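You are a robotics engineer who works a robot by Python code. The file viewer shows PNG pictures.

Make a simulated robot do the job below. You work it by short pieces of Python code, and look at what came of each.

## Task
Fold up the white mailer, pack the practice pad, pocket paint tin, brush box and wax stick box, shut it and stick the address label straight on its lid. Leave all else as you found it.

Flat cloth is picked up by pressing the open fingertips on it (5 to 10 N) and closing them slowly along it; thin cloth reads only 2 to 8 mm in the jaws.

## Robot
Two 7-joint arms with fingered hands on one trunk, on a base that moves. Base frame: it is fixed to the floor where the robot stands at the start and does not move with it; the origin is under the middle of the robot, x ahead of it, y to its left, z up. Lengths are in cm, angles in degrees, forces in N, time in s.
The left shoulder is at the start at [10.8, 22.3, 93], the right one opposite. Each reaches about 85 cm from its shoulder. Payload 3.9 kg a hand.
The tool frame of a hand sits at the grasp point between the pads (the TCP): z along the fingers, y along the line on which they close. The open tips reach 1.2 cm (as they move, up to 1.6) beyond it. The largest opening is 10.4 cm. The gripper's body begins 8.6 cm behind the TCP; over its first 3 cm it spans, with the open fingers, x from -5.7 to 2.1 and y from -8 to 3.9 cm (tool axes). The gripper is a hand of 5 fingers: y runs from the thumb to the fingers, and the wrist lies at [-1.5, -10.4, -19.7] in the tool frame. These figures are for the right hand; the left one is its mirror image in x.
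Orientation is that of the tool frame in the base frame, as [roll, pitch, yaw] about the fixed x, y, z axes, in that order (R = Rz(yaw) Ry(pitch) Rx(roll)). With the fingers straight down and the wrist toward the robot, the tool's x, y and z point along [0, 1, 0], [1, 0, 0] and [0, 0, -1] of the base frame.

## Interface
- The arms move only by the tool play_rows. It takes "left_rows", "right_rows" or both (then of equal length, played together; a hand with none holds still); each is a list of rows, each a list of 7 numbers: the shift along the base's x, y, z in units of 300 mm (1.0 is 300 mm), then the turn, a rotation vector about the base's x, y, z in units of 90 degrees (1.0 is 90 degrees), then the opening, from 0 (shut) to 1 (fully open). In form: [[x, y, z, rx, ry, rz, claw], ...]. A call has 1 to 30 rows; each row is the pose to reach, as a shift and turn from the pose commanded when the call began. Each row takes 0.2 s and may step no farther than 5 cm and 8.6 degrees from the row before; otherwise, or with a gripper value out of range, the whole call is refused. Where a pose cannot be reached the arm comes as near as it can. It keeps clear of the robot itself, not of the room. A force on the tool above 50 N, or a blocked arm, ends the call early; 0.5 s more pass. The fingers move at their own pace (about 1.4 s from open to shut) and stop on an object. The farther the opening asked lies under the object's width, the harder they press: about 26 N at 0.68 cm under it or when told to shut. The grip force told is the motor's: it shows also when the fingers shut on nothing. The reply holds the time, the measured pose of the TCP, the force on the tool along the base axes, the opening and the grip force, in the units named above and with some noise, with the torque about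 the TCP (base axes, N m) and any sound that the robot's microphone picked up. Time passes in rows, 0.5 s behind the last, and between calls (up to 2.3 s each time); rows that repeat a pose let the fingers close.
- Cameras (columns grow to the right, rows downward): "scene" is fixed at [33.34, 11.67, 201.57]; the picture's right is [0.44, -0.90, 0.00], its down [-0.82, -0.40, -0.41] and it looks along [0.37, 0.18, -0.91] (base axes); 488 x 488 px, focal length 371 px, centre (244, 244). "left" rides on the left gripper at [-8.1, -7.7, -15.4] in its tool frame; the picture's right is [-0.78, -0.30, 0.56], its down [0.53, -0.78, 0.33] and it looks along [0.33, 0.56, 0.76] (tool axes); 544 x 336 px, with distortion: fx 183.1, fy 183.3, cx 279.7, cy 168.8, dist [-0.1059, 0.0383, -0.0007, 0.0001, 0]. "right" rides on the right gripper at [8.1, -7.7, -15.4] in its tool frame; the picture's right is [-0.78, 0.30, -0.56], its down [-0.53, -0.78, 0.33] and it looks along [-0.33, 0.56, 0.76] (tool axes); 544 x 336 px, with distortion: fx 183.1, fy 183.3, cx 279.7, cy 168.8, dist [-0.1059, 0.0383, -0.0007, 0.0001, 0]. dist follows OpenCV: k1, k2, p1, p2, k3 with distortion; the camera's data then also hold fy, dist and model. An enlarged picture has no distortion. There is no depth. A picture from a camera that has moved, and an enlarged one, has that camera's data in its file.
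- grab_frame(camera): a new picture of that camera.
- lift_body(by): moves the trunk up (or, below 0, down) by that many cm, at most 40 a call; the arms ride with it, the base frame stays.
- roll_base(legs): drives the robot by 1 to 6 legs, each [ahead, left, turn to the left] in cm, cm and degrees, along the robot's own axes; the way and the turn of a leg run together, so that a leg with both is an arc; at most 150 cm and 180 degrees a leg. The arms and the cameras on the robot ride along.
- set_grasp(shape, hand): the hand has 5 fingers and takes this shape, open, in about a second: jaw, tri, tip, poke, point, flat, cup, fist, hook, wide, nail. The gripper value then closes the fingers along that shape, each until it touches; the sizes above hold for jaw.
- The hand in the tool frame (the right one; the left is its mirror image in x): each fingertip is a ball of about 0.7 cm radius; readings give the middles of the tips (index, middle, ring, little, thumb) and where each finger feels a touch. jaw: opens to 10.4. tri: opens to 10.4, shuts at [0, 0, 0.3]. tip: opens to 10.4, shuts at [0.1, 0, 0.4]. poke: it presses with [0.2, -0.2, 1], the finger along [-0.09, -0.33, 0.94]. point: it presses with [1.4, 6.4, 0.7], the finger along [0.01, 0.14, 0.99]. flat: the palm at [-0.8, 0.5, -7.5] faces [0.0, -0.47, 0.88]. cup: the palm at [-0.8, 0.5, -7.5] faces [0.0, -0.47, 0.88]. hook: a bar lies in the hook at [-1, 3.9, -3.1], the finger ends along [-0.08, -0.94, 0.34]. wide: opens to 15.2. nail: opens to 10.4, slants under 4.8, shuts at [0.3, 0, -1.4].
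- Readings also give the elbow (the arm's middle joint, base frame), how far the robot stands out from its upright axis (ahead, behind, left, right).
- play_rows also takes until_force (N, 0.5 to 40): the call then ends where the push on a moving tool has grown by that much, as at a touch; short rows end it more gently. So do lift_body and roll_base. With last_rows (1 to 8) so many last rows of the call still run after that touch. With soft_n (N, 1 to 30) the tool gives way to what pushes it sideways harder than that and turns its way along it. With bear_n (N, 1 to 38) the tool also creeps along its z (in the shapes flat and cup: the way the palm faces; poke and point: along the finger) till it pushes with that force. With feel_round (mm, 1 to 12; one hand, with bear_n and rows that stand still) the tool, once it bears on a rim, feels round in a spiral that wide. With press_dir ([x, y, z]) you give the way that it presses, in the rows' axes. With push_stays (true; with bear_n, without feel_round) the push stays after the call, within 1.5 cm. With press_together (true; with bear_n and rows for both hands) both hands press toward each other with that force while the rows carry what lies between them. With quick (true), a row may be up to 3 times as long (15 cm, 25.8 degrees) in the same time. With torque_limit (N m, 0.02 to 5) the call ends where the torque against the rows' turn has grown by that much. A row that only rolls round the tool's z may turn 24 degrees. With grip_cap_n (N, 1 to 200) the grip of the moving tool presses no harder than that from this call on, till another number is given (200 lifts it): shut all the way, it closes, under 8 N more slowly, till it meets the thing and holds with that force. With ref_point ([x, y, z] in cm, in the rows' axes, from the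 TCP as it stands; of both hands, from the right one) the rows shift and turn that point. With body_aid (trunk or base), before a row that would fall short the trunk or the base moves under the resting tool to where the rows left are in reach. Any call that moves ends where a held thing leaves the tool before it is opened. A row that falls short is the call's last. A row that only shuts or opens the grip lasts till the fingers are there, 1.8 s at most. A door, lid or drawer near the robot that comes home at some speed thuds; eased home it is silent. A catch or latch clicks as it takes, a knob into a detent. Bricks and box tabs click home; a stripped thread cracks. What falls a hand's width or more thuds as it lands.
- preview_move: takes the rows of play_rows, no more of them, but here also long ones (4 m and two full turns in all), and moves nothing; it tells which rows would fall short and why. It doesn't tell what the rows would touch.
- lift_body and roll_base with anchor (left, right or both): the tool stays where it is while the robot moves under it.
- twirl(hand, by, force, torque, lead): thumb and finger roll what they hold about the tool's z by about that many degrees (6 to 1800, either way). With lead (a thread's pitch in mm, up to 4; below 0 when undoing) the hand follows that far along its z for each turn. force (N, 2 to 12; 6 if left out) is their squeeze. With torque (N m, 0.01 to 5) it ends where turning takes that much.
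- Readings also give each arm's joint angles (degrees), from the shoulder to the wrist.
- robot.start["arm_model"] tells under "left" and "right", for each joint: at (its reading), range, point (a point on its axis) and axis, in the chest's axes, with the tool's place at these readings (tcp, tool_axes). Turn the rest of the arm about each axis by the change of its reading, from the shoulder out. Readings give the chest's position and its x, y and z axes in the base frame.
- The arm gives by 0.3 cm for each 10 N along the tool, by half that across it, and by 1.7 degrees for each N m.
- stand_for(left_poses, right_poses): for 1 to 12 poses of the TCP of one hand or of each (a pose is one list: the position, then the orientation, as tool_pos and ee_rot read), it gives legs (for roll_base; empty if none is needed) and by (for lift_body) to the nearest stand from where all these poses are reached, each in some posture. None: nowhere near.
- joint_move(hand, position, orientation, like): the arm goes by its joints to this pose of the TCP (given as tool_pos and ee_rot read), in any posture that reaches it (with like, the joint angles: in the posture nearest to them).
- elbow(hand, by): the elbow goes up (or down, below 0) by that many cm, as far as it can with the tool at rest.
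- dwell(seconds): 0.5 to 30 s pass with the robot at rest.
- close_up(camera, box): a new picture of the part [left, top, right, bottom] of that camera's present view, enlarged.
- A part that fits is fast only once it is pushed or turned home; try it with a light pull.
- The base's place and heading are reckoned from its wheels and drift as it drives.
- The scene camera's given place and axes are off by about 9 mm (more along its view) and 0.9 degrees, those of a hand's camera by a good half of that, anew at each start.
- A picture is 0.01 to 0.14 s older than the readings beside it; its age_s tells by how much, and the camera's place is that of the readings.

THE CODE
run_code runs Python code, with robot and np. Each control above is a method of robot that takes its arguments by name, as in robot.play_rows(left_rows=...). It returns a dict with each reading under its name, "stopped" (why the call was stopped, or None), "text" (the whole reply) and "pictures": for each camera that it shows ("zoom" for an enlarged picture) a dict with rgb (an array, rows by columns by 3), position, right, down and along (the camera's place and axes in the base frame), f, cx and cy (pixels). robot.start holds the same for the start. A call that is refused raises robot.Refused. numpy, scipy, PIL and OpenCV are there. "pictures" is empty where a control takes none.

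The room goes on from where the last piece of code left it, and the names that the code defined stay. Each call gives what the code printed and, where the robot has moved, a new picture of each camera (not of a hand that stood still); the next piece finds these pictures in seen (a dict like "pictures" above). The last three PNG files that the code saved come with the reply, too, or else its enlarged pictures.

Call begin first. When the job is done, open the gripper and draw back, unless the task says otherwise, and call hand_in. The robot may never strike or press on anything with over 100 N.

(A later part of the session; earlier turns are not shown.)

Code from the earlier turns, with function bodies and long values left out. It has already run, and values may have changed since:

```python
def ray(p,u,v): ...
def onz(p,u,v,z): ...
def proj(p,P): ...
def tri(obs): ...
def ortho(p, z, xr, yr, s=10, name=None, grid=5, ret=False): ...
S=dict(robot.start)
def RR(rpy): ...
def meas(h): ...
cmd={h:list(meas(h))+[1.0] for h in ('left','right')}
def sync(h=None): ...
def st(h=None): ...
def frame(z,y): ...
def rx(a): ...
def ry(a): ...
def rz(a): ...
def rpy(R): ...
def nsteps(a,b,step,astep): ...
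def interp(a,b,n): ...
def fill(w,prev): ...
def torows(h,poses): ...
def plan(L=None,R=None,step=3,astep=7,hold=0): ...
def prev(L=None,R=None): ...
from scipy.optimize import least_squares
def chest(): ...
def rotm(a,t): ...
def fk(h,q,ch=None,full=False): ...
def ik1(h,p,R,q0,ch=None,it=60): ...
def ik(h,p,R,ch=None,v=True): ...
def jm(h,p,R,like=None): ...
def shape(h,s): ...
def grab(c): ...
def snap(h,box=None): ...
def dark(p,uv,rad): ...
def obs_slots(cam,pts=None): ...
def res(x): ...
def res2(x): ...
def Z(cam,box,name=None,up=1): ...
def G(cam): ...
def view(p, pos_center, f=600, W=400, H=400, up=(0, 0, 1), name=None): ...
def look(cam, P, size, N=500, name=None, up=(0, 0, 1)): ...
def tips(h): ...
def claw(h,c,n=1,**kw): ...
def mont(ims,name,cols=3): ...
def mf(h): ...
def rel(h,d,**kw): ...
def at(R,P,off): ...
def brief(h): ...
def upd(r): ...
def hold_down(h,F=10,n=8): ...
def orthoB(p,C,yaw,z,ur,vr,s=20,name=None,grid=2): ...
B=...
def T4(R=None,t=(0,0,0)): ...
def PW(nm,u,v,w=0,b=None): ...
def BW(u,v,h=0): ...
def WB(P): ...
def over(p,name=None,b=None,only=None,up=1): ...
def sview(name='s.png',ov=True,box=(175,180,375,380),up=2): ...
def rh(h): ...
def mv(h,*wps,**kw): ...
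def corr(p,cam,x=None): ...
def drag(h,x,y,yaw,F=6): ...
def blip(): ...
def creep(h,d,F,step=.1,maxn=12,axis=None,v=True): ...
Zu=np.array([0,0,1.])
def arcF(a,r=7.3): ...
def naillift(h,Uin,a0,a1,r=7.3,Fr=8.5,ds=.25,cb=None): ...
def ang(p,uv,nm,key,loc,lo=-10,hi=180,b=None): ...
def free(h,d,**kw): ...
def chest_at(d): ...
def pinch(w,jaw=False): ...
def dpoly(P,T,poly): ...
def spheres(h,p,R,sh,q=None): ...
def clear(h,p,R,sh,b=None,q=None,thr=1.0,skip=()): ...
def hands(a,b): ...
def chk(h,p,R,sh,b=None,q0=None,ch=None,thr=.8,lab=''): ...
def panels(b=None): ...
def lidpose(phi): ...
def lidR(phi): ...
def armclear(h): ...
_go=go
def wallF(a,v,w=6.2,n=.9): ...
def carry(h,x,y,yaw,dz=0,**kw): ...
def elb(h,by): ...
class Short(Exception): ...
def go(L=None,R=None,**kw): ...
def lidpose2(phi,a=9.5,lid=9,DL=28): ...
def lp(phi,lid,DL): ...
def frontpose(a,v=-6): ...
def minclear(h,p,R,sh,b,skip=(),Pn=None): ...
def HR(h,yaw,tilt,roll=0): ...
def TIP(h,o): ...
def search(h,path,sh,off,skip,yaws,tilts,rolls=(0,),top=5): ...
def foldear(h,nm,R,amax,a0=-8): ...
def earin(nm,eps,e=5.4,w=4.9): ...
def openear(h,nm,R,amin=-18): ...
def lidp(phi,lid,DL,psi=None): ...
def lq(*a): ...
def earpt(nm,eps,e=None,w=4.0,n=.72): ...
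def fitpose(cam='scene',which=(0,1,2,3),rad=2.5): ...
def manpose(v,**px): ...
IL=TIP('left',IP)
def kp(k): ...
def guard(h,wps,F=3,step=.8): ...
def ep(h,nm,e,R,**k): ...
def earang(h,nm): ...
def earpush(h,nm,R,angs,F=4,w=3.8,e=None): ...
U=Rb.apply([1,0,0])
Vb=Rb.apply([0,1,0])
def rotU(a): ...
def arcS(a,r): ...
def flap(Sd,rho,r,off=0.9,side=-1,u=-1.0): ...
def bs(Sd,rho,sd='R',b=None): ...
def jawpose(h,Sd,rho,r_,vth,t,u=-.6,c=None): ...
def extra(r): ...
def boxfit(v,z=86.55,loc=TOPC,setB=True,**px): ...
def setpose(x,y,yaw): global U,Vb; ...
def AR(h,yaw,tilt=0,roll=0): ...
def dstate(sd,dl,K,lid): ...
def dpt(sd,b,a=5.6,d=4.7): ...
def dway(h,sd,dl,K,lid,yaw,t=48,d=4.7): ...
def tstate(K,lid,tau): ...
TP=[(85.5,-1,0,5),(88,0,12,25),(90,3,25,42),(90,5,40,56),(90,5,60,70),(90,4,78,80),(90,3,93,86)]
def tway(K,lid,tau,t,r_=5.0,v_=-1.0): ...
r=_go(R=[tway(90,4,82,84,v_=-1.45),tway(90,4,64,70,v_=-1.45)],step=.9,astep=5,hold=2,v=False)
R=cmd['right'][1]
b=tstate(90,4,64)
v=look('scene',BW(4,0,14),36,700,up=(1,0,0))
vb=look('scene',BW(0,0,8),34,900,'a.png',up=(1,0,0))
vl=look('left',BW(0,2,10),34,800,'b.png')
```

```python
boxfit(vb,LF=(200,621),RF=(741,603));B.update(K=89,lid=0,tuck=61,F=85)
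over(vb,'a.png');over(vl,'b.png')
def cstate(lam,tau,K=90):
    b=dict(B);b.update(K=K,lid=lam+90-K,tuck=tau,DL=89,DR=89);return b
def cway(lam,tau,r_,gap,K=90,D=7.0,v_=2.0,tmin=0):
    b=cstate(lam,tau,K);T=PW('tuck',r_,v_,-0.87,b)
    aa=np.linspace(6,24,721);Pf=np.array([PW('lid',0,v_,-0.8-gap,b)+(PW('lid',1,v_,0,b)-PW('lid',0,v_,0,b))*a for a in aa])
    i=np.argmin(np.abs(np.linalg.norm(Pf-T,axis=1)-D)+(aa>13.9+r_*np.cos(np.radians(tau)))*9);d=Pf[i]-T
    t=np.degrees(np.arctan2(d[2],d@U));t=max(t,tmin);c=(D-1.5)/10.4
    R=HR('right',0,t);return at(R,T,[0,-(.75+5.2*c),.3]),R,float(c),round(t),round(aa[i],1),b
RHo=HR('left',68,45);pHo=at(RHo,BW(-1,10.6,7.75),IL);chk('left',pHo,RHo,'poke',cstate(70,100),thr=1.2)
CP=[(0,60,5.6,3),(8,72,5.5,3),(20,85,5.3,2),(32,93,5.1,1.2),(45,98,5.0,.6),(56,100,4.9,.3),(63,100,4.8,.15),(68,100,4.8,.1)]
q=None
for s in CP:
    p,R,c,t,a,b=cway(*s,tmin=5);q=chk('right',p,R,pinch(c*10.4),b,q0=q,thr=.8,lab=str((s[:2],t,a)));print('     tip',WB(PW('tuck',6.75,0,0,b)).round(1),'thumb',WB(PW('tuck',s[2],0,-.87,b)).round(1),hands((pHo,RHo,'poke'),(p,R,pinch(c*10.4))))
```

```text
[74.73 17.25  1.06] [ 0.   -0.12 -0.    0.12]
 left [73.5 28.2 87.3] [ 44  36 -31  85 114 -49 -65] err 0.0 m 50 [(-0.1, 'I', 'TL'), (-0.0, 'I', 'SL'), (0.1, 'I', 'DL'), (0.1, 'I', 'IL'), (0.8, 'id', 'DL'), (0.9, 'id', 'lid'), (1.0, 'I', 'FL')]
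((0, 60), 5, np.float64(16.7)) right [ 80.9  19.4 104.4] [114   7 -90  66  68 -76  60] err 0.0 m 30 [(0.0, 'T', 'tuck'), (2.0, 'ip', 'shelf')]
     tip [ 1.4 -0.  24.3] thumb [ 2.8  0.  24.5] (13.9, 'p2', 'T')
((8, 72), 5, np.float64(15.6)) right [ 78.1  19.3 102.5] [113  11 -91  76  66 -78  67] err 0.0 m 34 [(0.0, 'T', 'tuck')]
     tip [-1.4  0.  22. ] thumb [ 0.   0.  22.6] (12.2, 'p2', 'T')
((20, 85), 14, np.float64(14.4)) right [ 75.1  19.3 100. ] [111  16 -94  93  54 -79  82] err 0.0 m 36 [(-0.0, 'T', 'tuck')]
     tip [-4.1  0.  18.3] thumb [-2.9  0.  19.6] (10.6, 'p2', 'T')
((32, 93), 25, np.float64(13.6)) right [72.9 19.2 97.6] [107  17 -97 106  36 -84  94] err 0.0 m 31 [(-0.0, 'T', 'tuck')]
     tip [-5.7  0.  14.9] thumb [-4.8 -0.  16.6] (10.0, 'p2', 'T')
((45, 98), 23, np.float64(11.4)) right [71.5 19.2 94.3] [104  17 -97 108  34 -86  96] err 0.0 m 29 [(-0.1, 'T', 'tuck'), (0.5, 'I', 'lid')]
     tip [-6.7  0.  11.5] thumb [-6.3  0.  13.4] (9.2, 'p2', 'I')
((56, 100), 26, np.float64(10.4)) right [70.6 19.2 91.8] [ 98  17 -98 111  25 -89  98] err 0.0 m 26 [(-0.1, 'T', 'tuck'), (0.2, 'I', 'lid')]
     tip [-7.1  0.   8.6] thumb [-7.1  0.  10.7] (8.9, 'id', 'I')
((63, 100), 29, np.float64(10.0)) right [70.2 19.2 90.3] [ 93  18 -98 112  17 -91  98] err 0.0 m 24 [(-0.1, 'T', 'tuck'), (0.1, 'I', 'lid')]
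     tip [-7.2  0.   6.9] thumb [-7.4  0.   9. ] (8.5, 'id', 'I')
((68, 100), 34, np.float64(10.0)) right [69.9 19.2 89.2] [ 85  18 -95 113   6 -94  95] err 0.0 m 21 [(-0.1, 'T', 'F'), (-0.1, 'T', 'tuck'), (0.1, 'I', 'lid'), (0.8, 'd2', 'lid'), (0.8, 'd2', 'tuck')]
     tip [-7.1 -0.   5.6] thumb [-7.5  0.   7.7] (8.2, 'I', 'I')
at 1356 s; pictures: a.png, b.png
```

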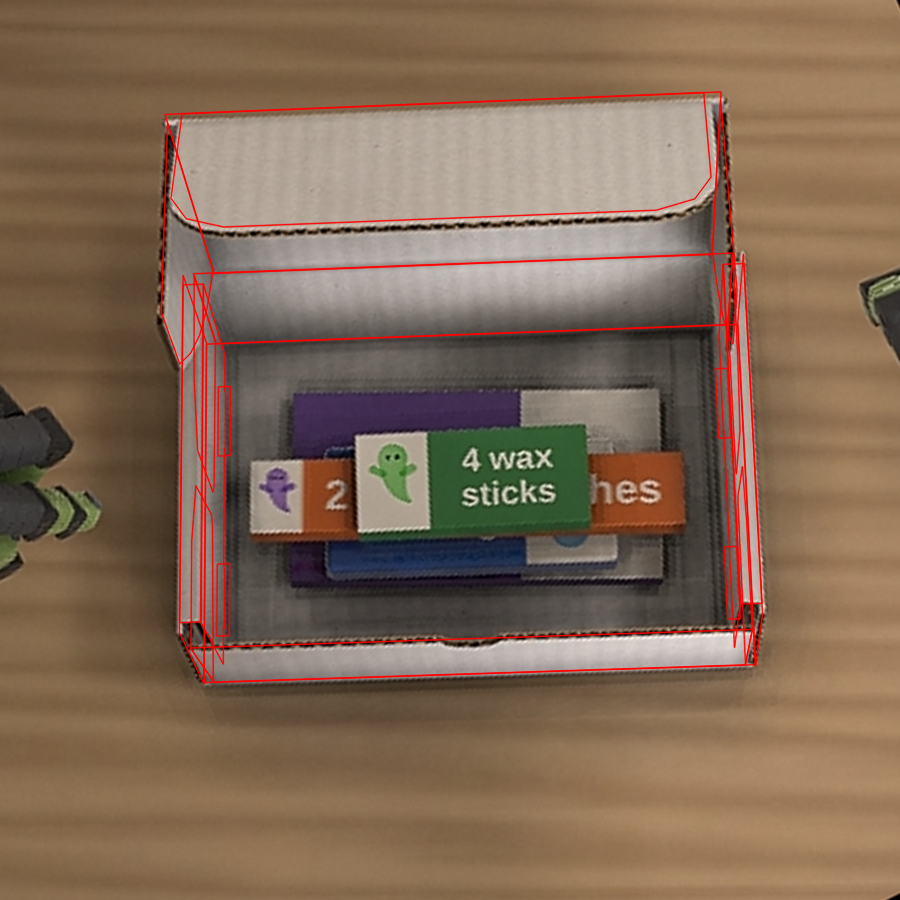

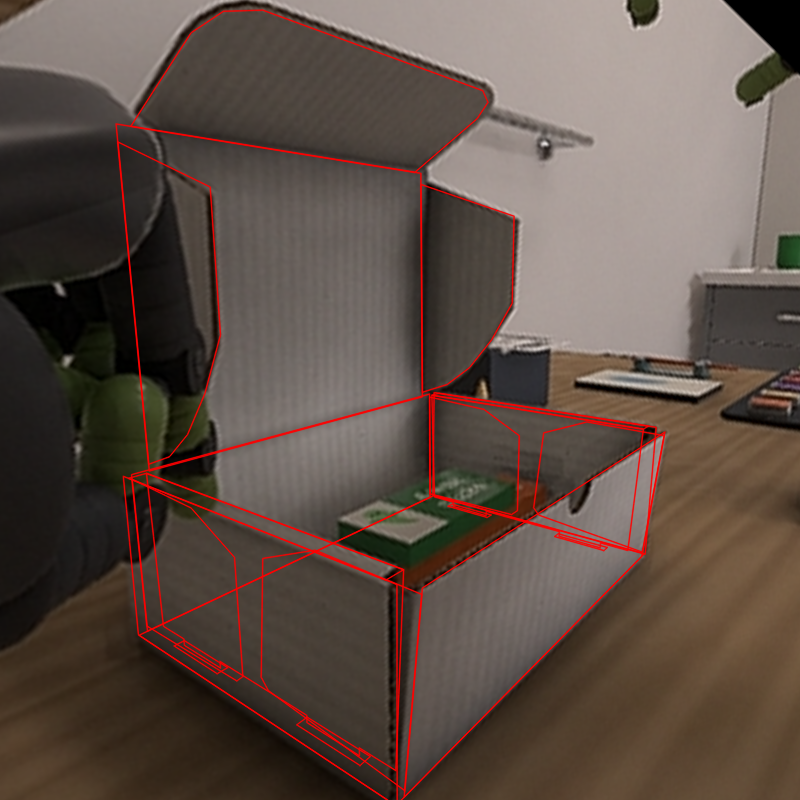

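```python
RHo=HR('left',50,42)
mv('left',(at(RHo,BW(-5.2,10.45,9.6),IL),RHo),hold=2,v=False);print(WB(tips('left')[0]))
dv=10.3-WB(tips('left')[0])[1]
rel('left',Vb*dv,hold=1,v=False)
guard('left',[(cmd['left'][0]-Zu*2.2,RHo)],F=3,step=.5)
hold_down('left',12,n=8);print(WB(tips('left')[0]),S['left_fingertips'][0])
def cw(i,**k):
    return cway(*CP[i],D=6.6,v_=1.5,tmin=6,**k)[:3]
p,R,c=cw(0)
mv('right',(p+Zu*4-U*5-Vb*6,HR('right',5,20),c),(p+Zu*2,R,c),hold=1,v=False)
r=_go(R=[cw(0),cw(1),cw(2),cw(3)],step=.8,astep=5,hold=1,until_force=9,v=False);print(extra(r));brief('right');brief('left')
b=cstate(*CP[3][:2])
v=look('left',BW(0,0,12),26,700);over(v,'c.png',b,only=['tuck','lid','DL','DR','F'])
v=look('scene',BW(0,0,12),36,700,up=(1,0,0));over(v,'a.png',b,only=['tuck','lid','DL','DR','K','TL','TR'])
v=look('right',BW(0,0,10),30,700);over(v,'b.png',b,only=['tuck','lid','DL','DR','F'])
```

```text
[-5.39 10.48  9.66]
left tcp [68.94 27.58 87.46] idx [68.99 27.26 87.29] thb [66.44 29.35 90.33] F [-0.8 -0.8  1.7] touch [[-0.03, -0.29, 0.73], None, None, None, None]
GUARD stopped in row 6 (left hand): the force on the tool changed 
None
left tcp [69.04 27.51 85.42] idx [69.05 27.21 85.17] thb [66.54 29.28 88.29] F [-0.21 -1.44  3.41] touch [[0.01, 0.0, -1.41], None, None, None, [-0.37, -1.0, -2.82]]
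[-5.49 10.07  5.87] [-0.19, 0.0, 0.34]
[]
right tcp [72.69 18.61 97.78] idx [75.71 19.59 98.76] thb [69.64 18.52 96.25] F [-1.2  0.6  2.9] touch [None, None, None, None, [-0.48, -3.61, 1.07]]
left tcp [69.15 27.74 84.5 ] idx [68.93 27.54 84.26] thb [66.71 29.54 87.3 ] F [ 1.  -2.2 12.5] touch [[-0.12, 0.5, -2.19], [0.65, 0.07, -2.63], None, None, [-0.13, -0.53, -3.04]]
at 1371 s; pictures: scene, right, left, c.png, a.png, b.png
```

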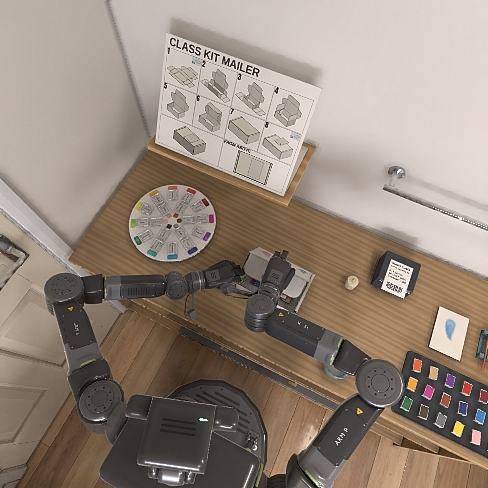

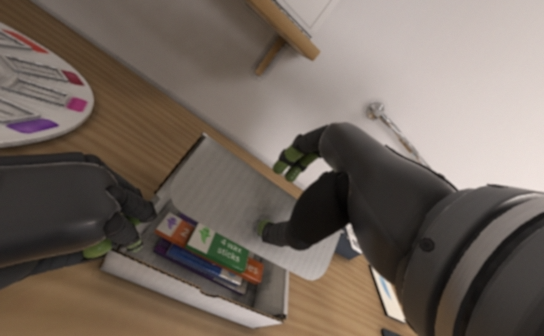

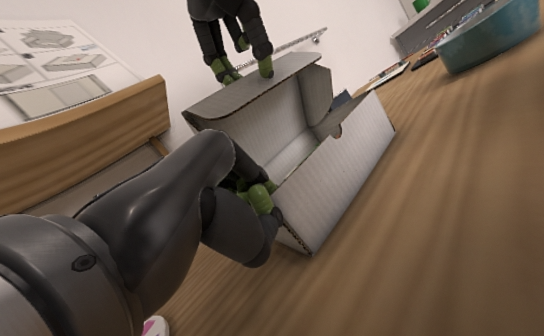

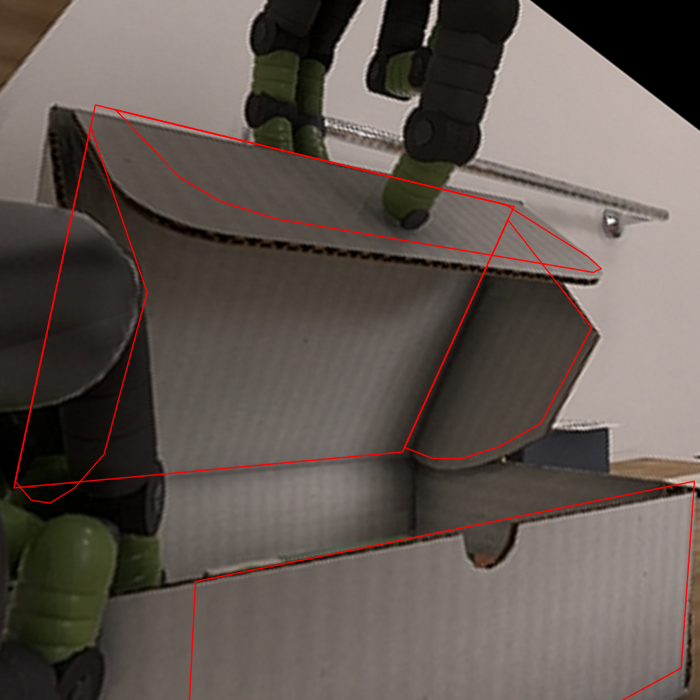

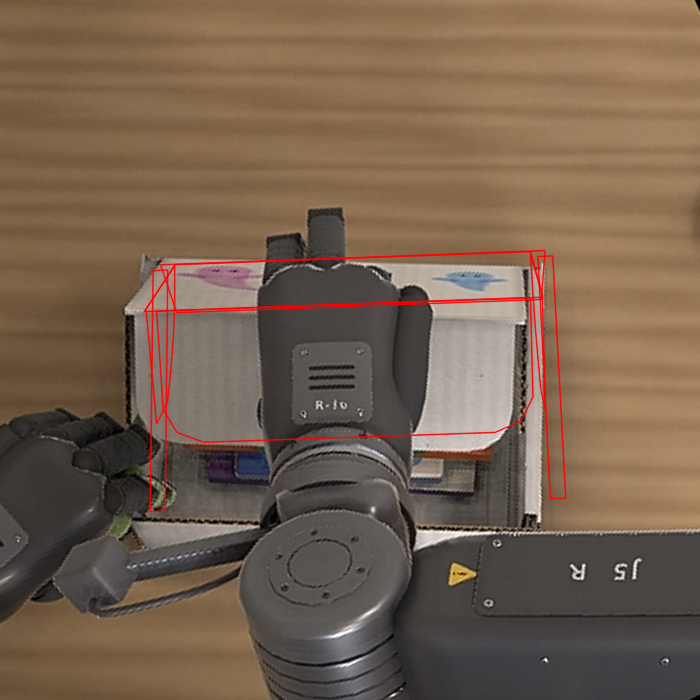

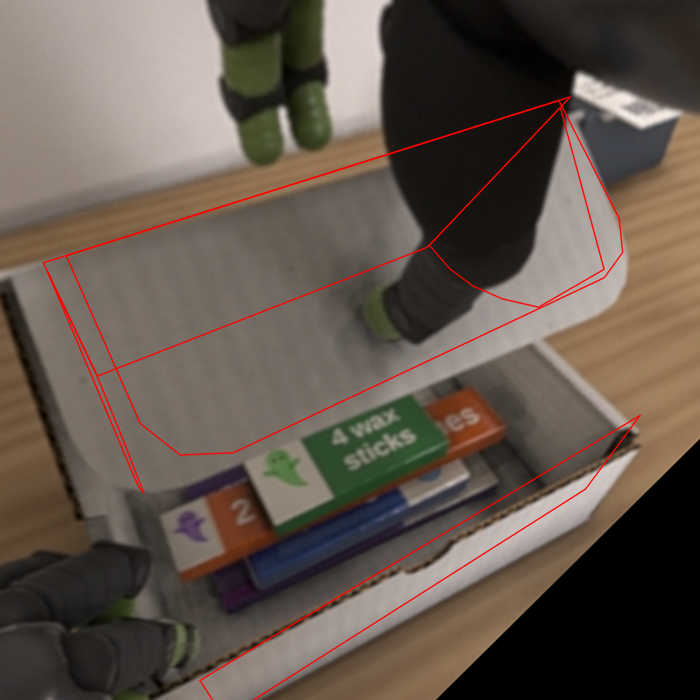

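```python
sync('left');free('left',[0,0,1.2]);brief('left');free('left',np.array([0,0,2.6])-Vb*0.2,step=1);brief('left')
free('left',Vb*4.5+Zu*1.0,step=1.5);brief('left');brief('right')
vb=look('scene',BW(0,0,8),34,900,'a.png',up=(1,0,0))
vl=look('left',BW(0,2,10),34,800,'b.png')
vr=look('right',BW(-3,0,7),34,800,'c.png')
```

```text
left tcp [68.97 27.68 84.94] idx [68.52 27.71 84.54] thb [66.54 29.54 87.78] F [ 1.76 -2.34  0.25] touch [[-0.13, 0.04, -2.11], [0.79, 0.36, -2.27], None, None, None]
left tcp [69.   27.29 87.57] idx [69.09 26.96 87.38] thb [66.56 29.1  90.36] F [-0.41  0.13 -0.24] touch [None, [1.92, 3.69, -3.58], None, None, None]
left tcp [68.94 31.98 88.61] idx [69.03 31.65 88.42] thb [66.51 33.78 91.41] F [-0.4   0.07  0.39] touch None
right tcp [72.84 18.65 97.74] idx [75.86 19.64 98.72] thb [69.86 18.61 96.11] F [-0.54 -0.37  2.2 ] touch [None, None, None, None, [-0.44, -3.57, 1.06]]
at 1376 s; pictures: scene, left, a.png, b.png, c.png
```

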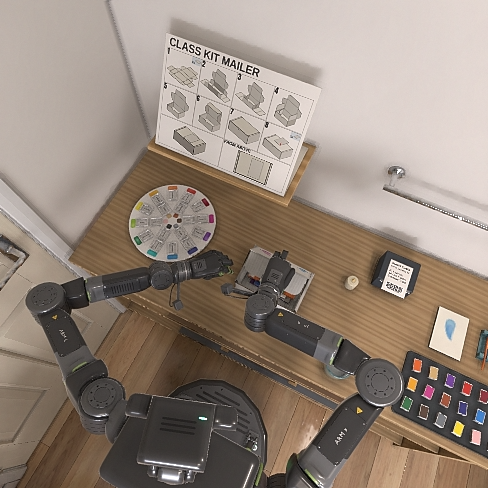

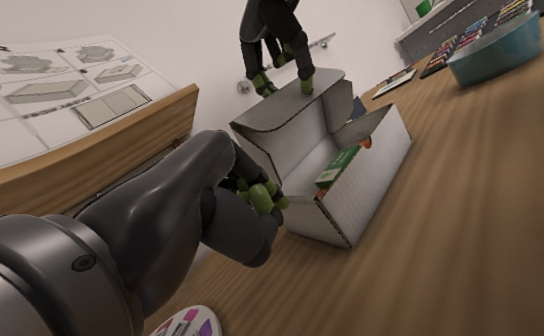

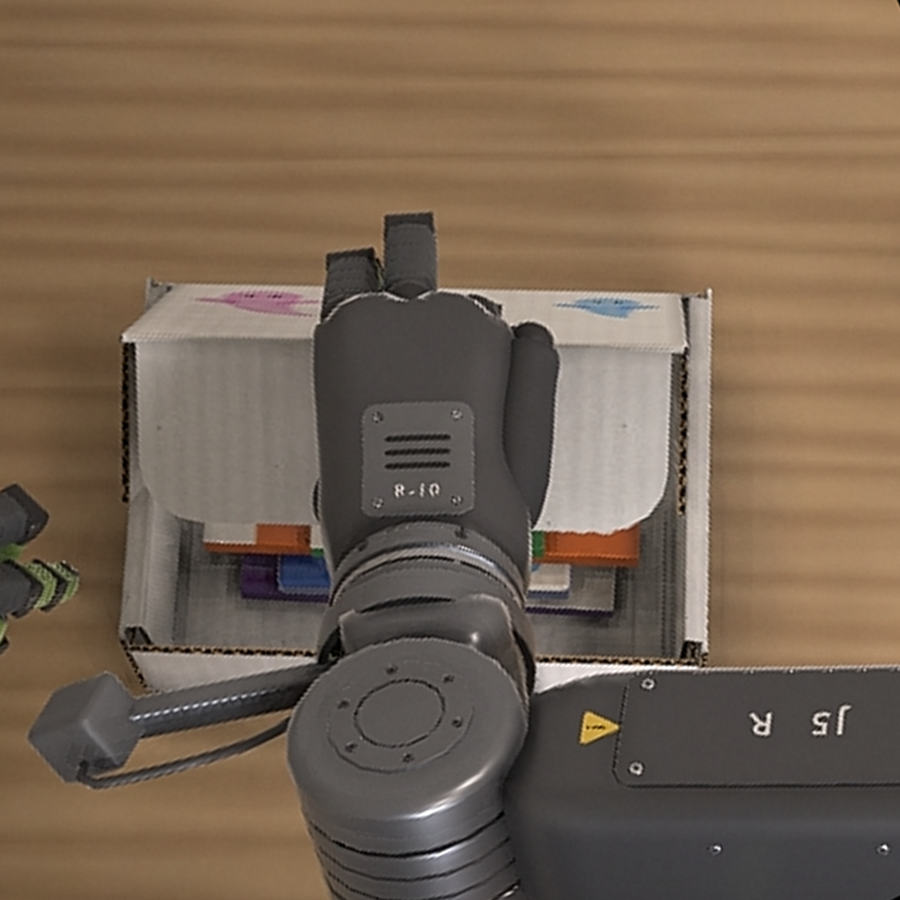

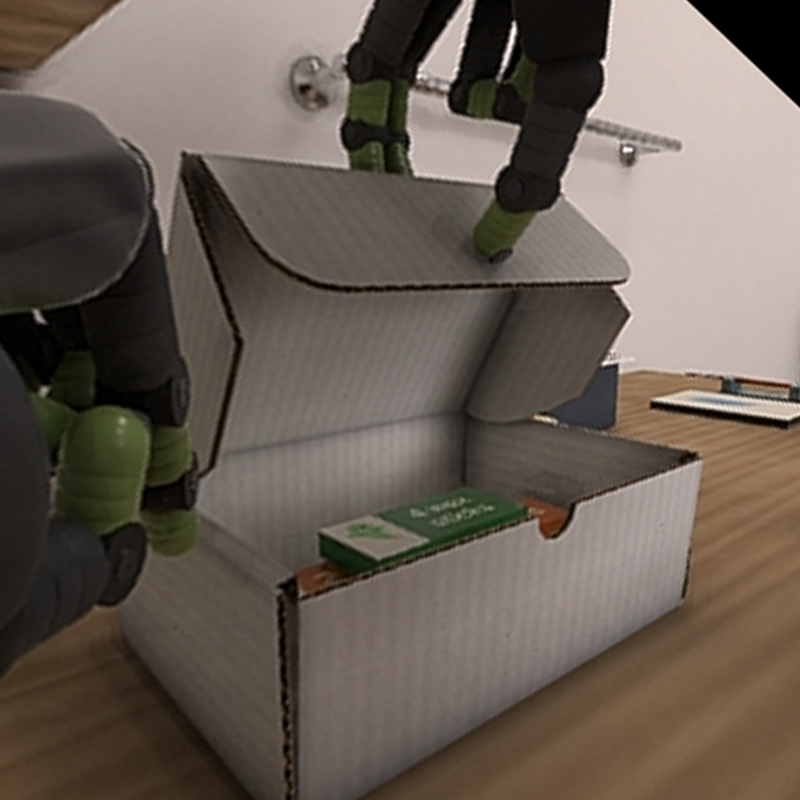

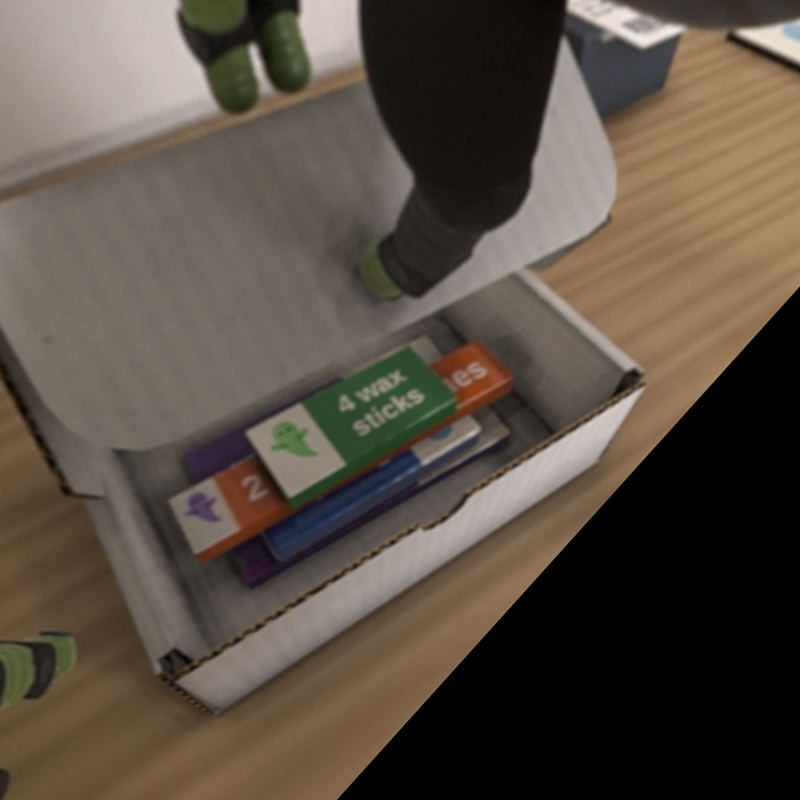

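```python
boxfit(vb,LF=(143,627),RF=(685,644),RB=(690,298))
def lidfit(pts,edges,x0=(36,85,90),fixK=None):
    def f(x):
        b=cstate(x[0],x[1],x[2] if fixK is None else fixK);o=[]
        for v,nm,a,w,px in pts: o+=list(proj(v,[PW(nm,a,w,0,b)])[0]-px)
        for v,nm,a,px in edges:
            A,Bq=proj(v,[PW(nm,a,-7,0,b),PW(nm,a,7,0,b)]);d=(Bq-A)/np.linalg.norm(Bq-A);o.append(d[0]*(px[1]-A[1])-d[1]*(px[0]-A[0]))
        return np.r_[o,(x[2]-88)*.7]
    s=least_squares(f,x0);print(s.x.round(1),s.fun.round(0));return s.x
x=lidfit([(vb,'lid',13.9,9.8,(123,340)),(vb,'lid',13.9,-9.8,(686,350)),(vl,'lid',13.9,9.8,(185,153))],[(vb,'tuck',6.75,(260,524)),(vb,'tuck',6.75,(560,533)),(vl,'tuck',6.75,(340,289)),(vl,'tuck',6.75,(600,283)),(vr,'tuck',6.75,(180,440)),(vr,'tuck',6.75,(500,273))])
b=cstate(*x);T=panels(b)['tuck'][0];print('thumb in tuck frame',(np.linalg.inv(T)@np.r_[tips('right')[4],1]).round(2))
over(vl,'b.png',b,only=['tuck','lid','DL','DR','F','TL','TR']);over(vb,'a.png',b,only=['tuck','lid','DL','DR','F','TL','TR']);over(vr,'c.png',b,only=['tuck','lid','F','TL','TR']);
```

```text
[74.56 18.36 -2.56] [ 0.02 -0.15  0.08  0.11 -0.09  0.04]
[30.2 98.  90.9] [-2. -2.  1.  1. -0.  1.  1. -0. -1.  1. -3.  3.  2.]
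thumb in tuck frame [ 5.15  0.04 -1.22  1.  ]
at 1376 s; pictures: b.png, a.png, c.png
```

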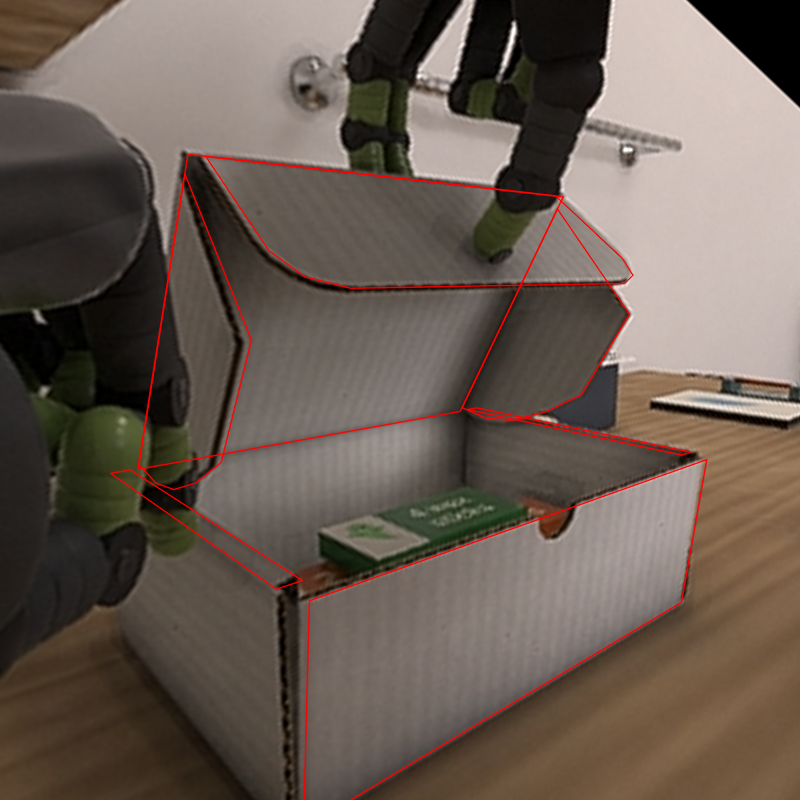

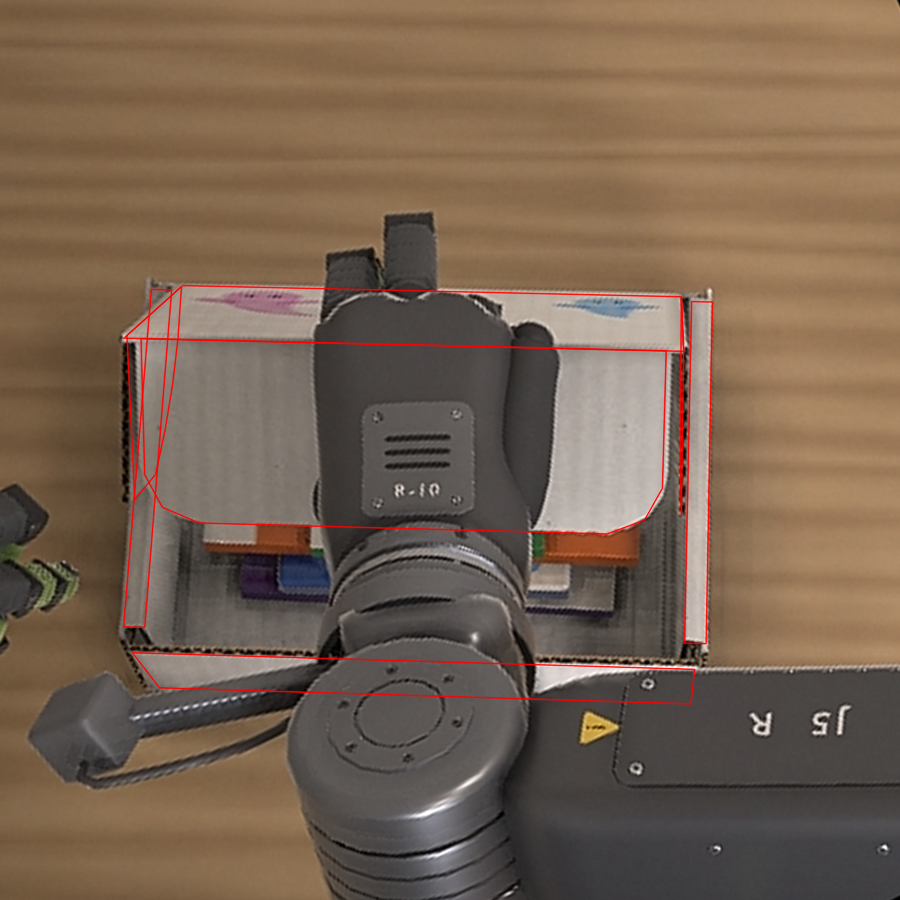

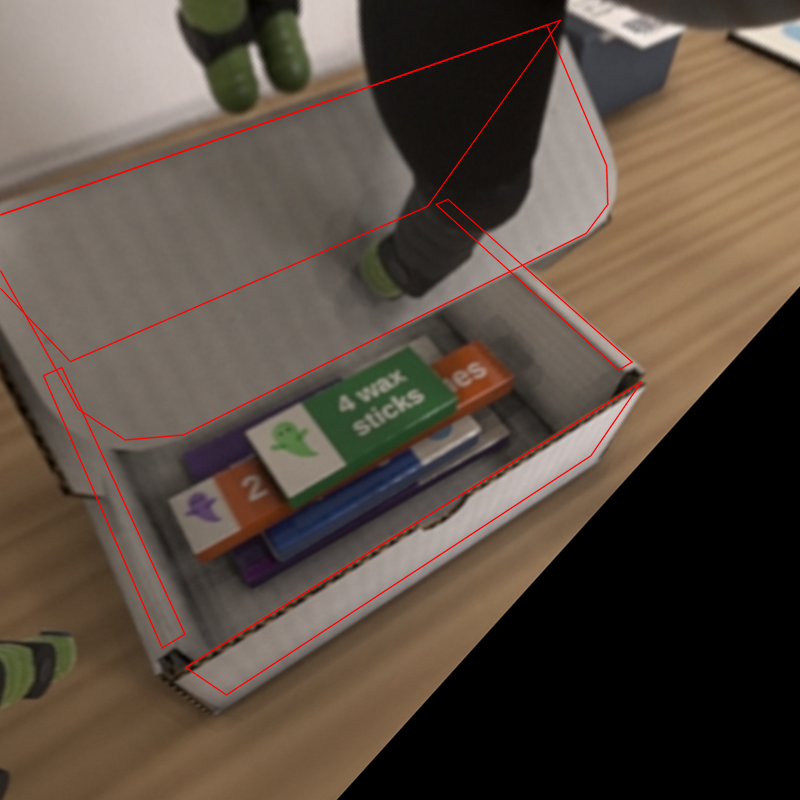

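```python
B['F']=86.5;B['K']=90
RHo=HR('left',52,40)
mv('left',(at(RHo,BW(-5.0,10.75,9.3),IL),RHo),hold=3,v=False)
T=np.mean([WB(tips('left')[0])]+[(upd(robot.dwell(seconds=.5)),WB(tips('left')[0]))[1] for i in range(2)],axis=0);print(T)
rel('left',Vb*(10.55-T[1]),hold=1,v=False)
guard('left',[(cmd['left'][0]-Zu*2.0,RHo)],F=2.5,step=.5);print(WB(tips('left')[0]))
f=creep('left',[0,0,-1],7,step=.12,maxn=6);print(WB(tips('left')[0]))
v=look('right',BW(-5,10.5,7.5),10,600,'a.png')
v=look('scene',BW(-5,10.5,7.5),12,600,'b.png',up=(1,0,0))
```

```text
[-4.76 10.68  9.42]
left tcp [70.05 29.5  87.42] idx [70.1  29.17 87.22] thb [67.86 31.48 90.29] F [ 1.  -0.3  1.5] touch [[-0.34, -0.19, 0.76], None, None, None, None]
GUARD stopped in row 5 (left hand): the force on the tool changed 
[-4.94 10.6   7.92]
left tcp [70.12 29.47 87.57] idx [69.68 29.43 87.2 ] thb [67.92 31.46 90.43] F [ 2.36 -0.83  7.67] touch [[-0.42, -0.37, 0.84], None, None, None, None]
[-5.37 10.84  7.9 ]
at 1383 s; pictures: scene, left, a.png, b.png
```

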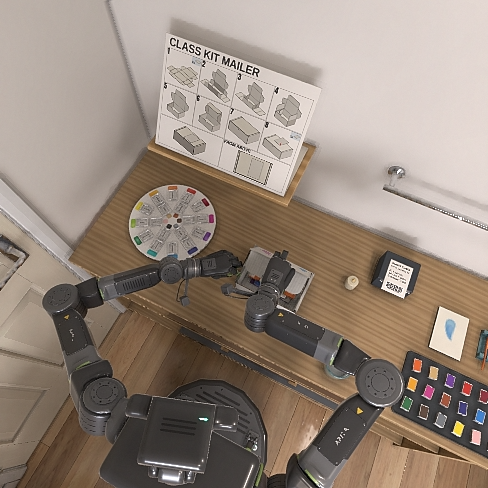

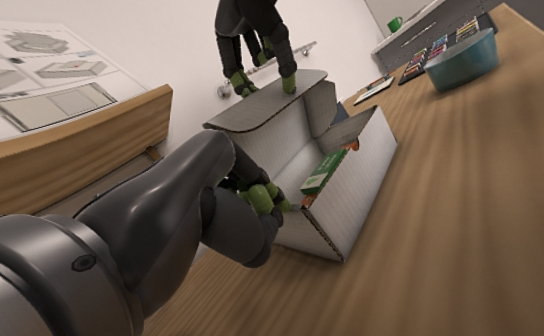

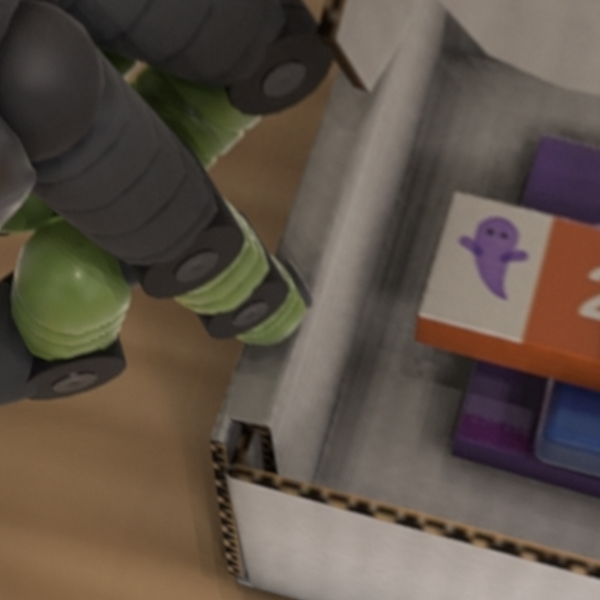

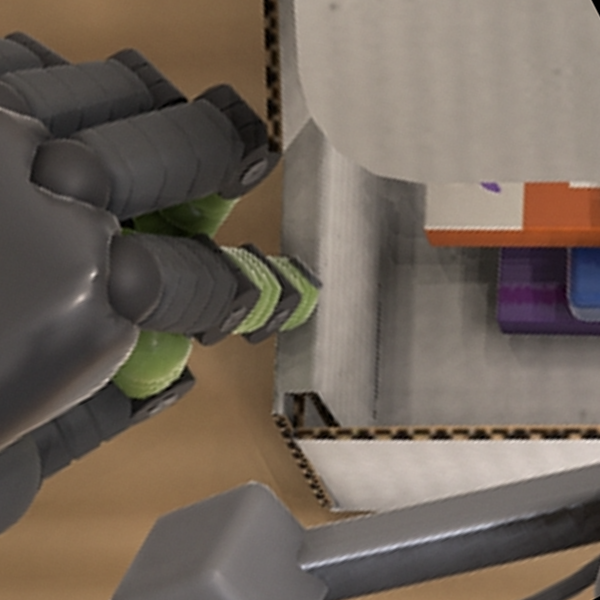

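```python
def cw2(lam,tau,r_,gap): return cway(lam,tau,r_,gap,D=6.6,v_=0.05,tmin=27)[:3]
p,R,c=cw2(31,94,5.15,1.2);print(p-cmd['right'][0],np.degrees((R*cmd['right'][1].inv()).magnitude()))
r=_go(R=[cw2(36,95,5.15,1.0),cw2(45,96,5.1,.6),cw2(55,96.5,5.05,.3)],step=.7,astep=5,hold=1,until_force=6,v=False);print(extra(r));brief('right');brief('left')
b=cstate(54,101)
vl=look('left',BW(-5,0,9),20,800);over(vl,'c.png',b,only=['tuck','lid','F'])
vb=look('scene',BW(0,0,8),34,800,up=(1,0,0));over(vb,'a.png',b,only=['tuck','lid','F','TL','TR'])
vr=look('right',BW(-5,0,8),26,800);over(vr,'b.png',b,only=['tuck','lid','F'])
```

```text
[-0.02 -0.22  0.2 ] 4.136920699623381
[]
right tcp [69.73 18.53 92.83] idx [72.71 19.28 94.38] thb [67.11 18.6  90.7 ] F [-1.1  0.6  3.1] touch [[0.92, 2.76, 0.61], [-0.83, 2.84, 0.68], None, None, [-0.07, -3.13, 0.8]]
left tcp [70.09 29.43 87.6 ] idx [69.72 29.43 87.3 ] thb [67.89 31.42 90.46] F [ 1.1 -1.6  8.3] touch [[-0.24, -0.26, 0.88], None, None, None, None]
at 1387 s; pictures: scene, right, c.png, a.png, b.png
```

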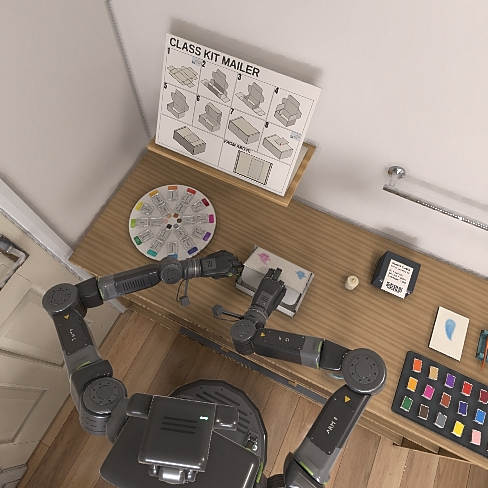

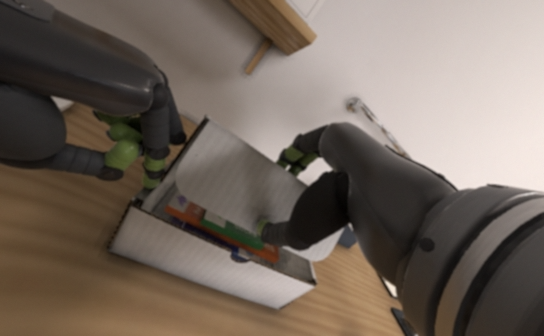

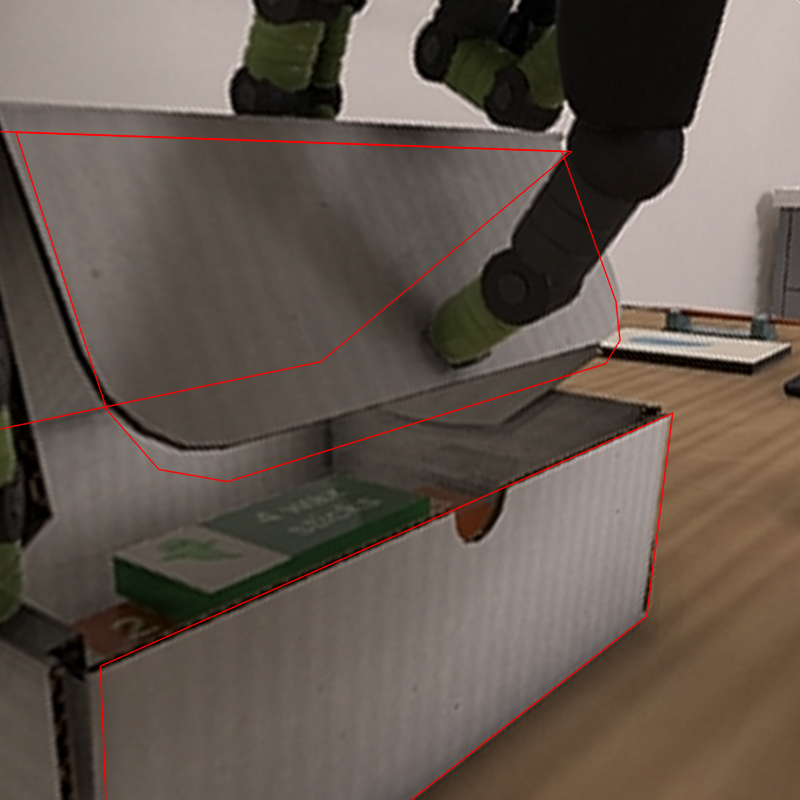

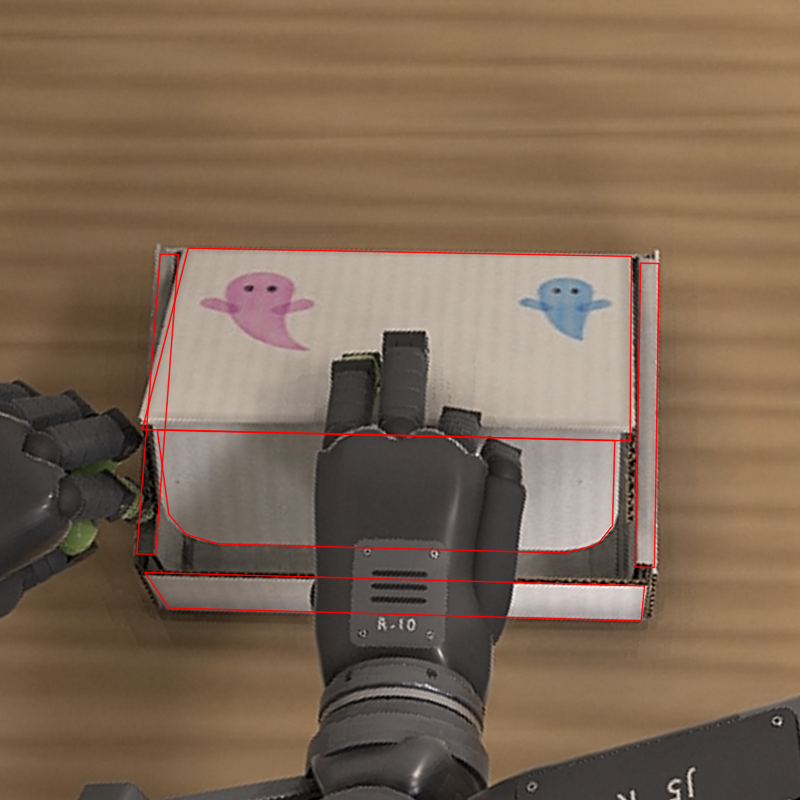

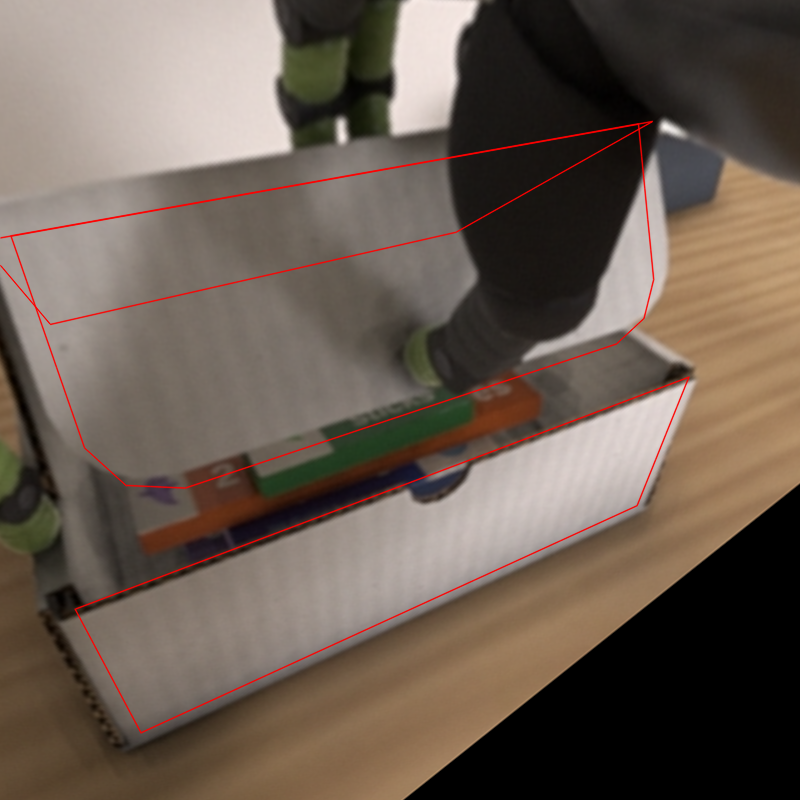

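```python
r=_go(R=[cw2(61,95.5,5.0,.2),cw2(67,95,4.9,.1)],step=.5,astep=5,hold=1,until_force=5,v=False);print(extra(r));brief('right');brief('left')
b=cstate(64,102)
vl=look('left',BW(-6,0,8),18,800);over(vl,'c.png',b,only=['tuck','F'])
vb=look('scene',BW(-2,0,8),30,800,'a.png',up=(1,0,0))
vr=look('right',BW(-6,0,7),24,800,'b.png')
```

```text
['heard: click, click', "stopped in row 7 (right hand): the force on the tool changed by as much as was asked; the commanded pose now lies on the row's line, as far along as the tool got"]
right tcp [69.02 18.61 90.43] idx [71.89 19.37 92.17] thb [66.67 18.72 88.05] F [-0.6  1.1  3.3] touch [[0.93, 2.92, 0.74], [-0.9, 2.73, 0.55], None, None, [0.01, -2.95, 0.87]]
left tcp [70.26 29.22 87.7 ] idx [69.54 29.5  87.28] thb [68.05 31.21 90.55] F [ 0.6 -0.7  3.7] touch [[-0.73, -0.72, 0.83], None, None, None, None]
at 1389 s; pictures: scene, right, c.png, a.png, b.png
```

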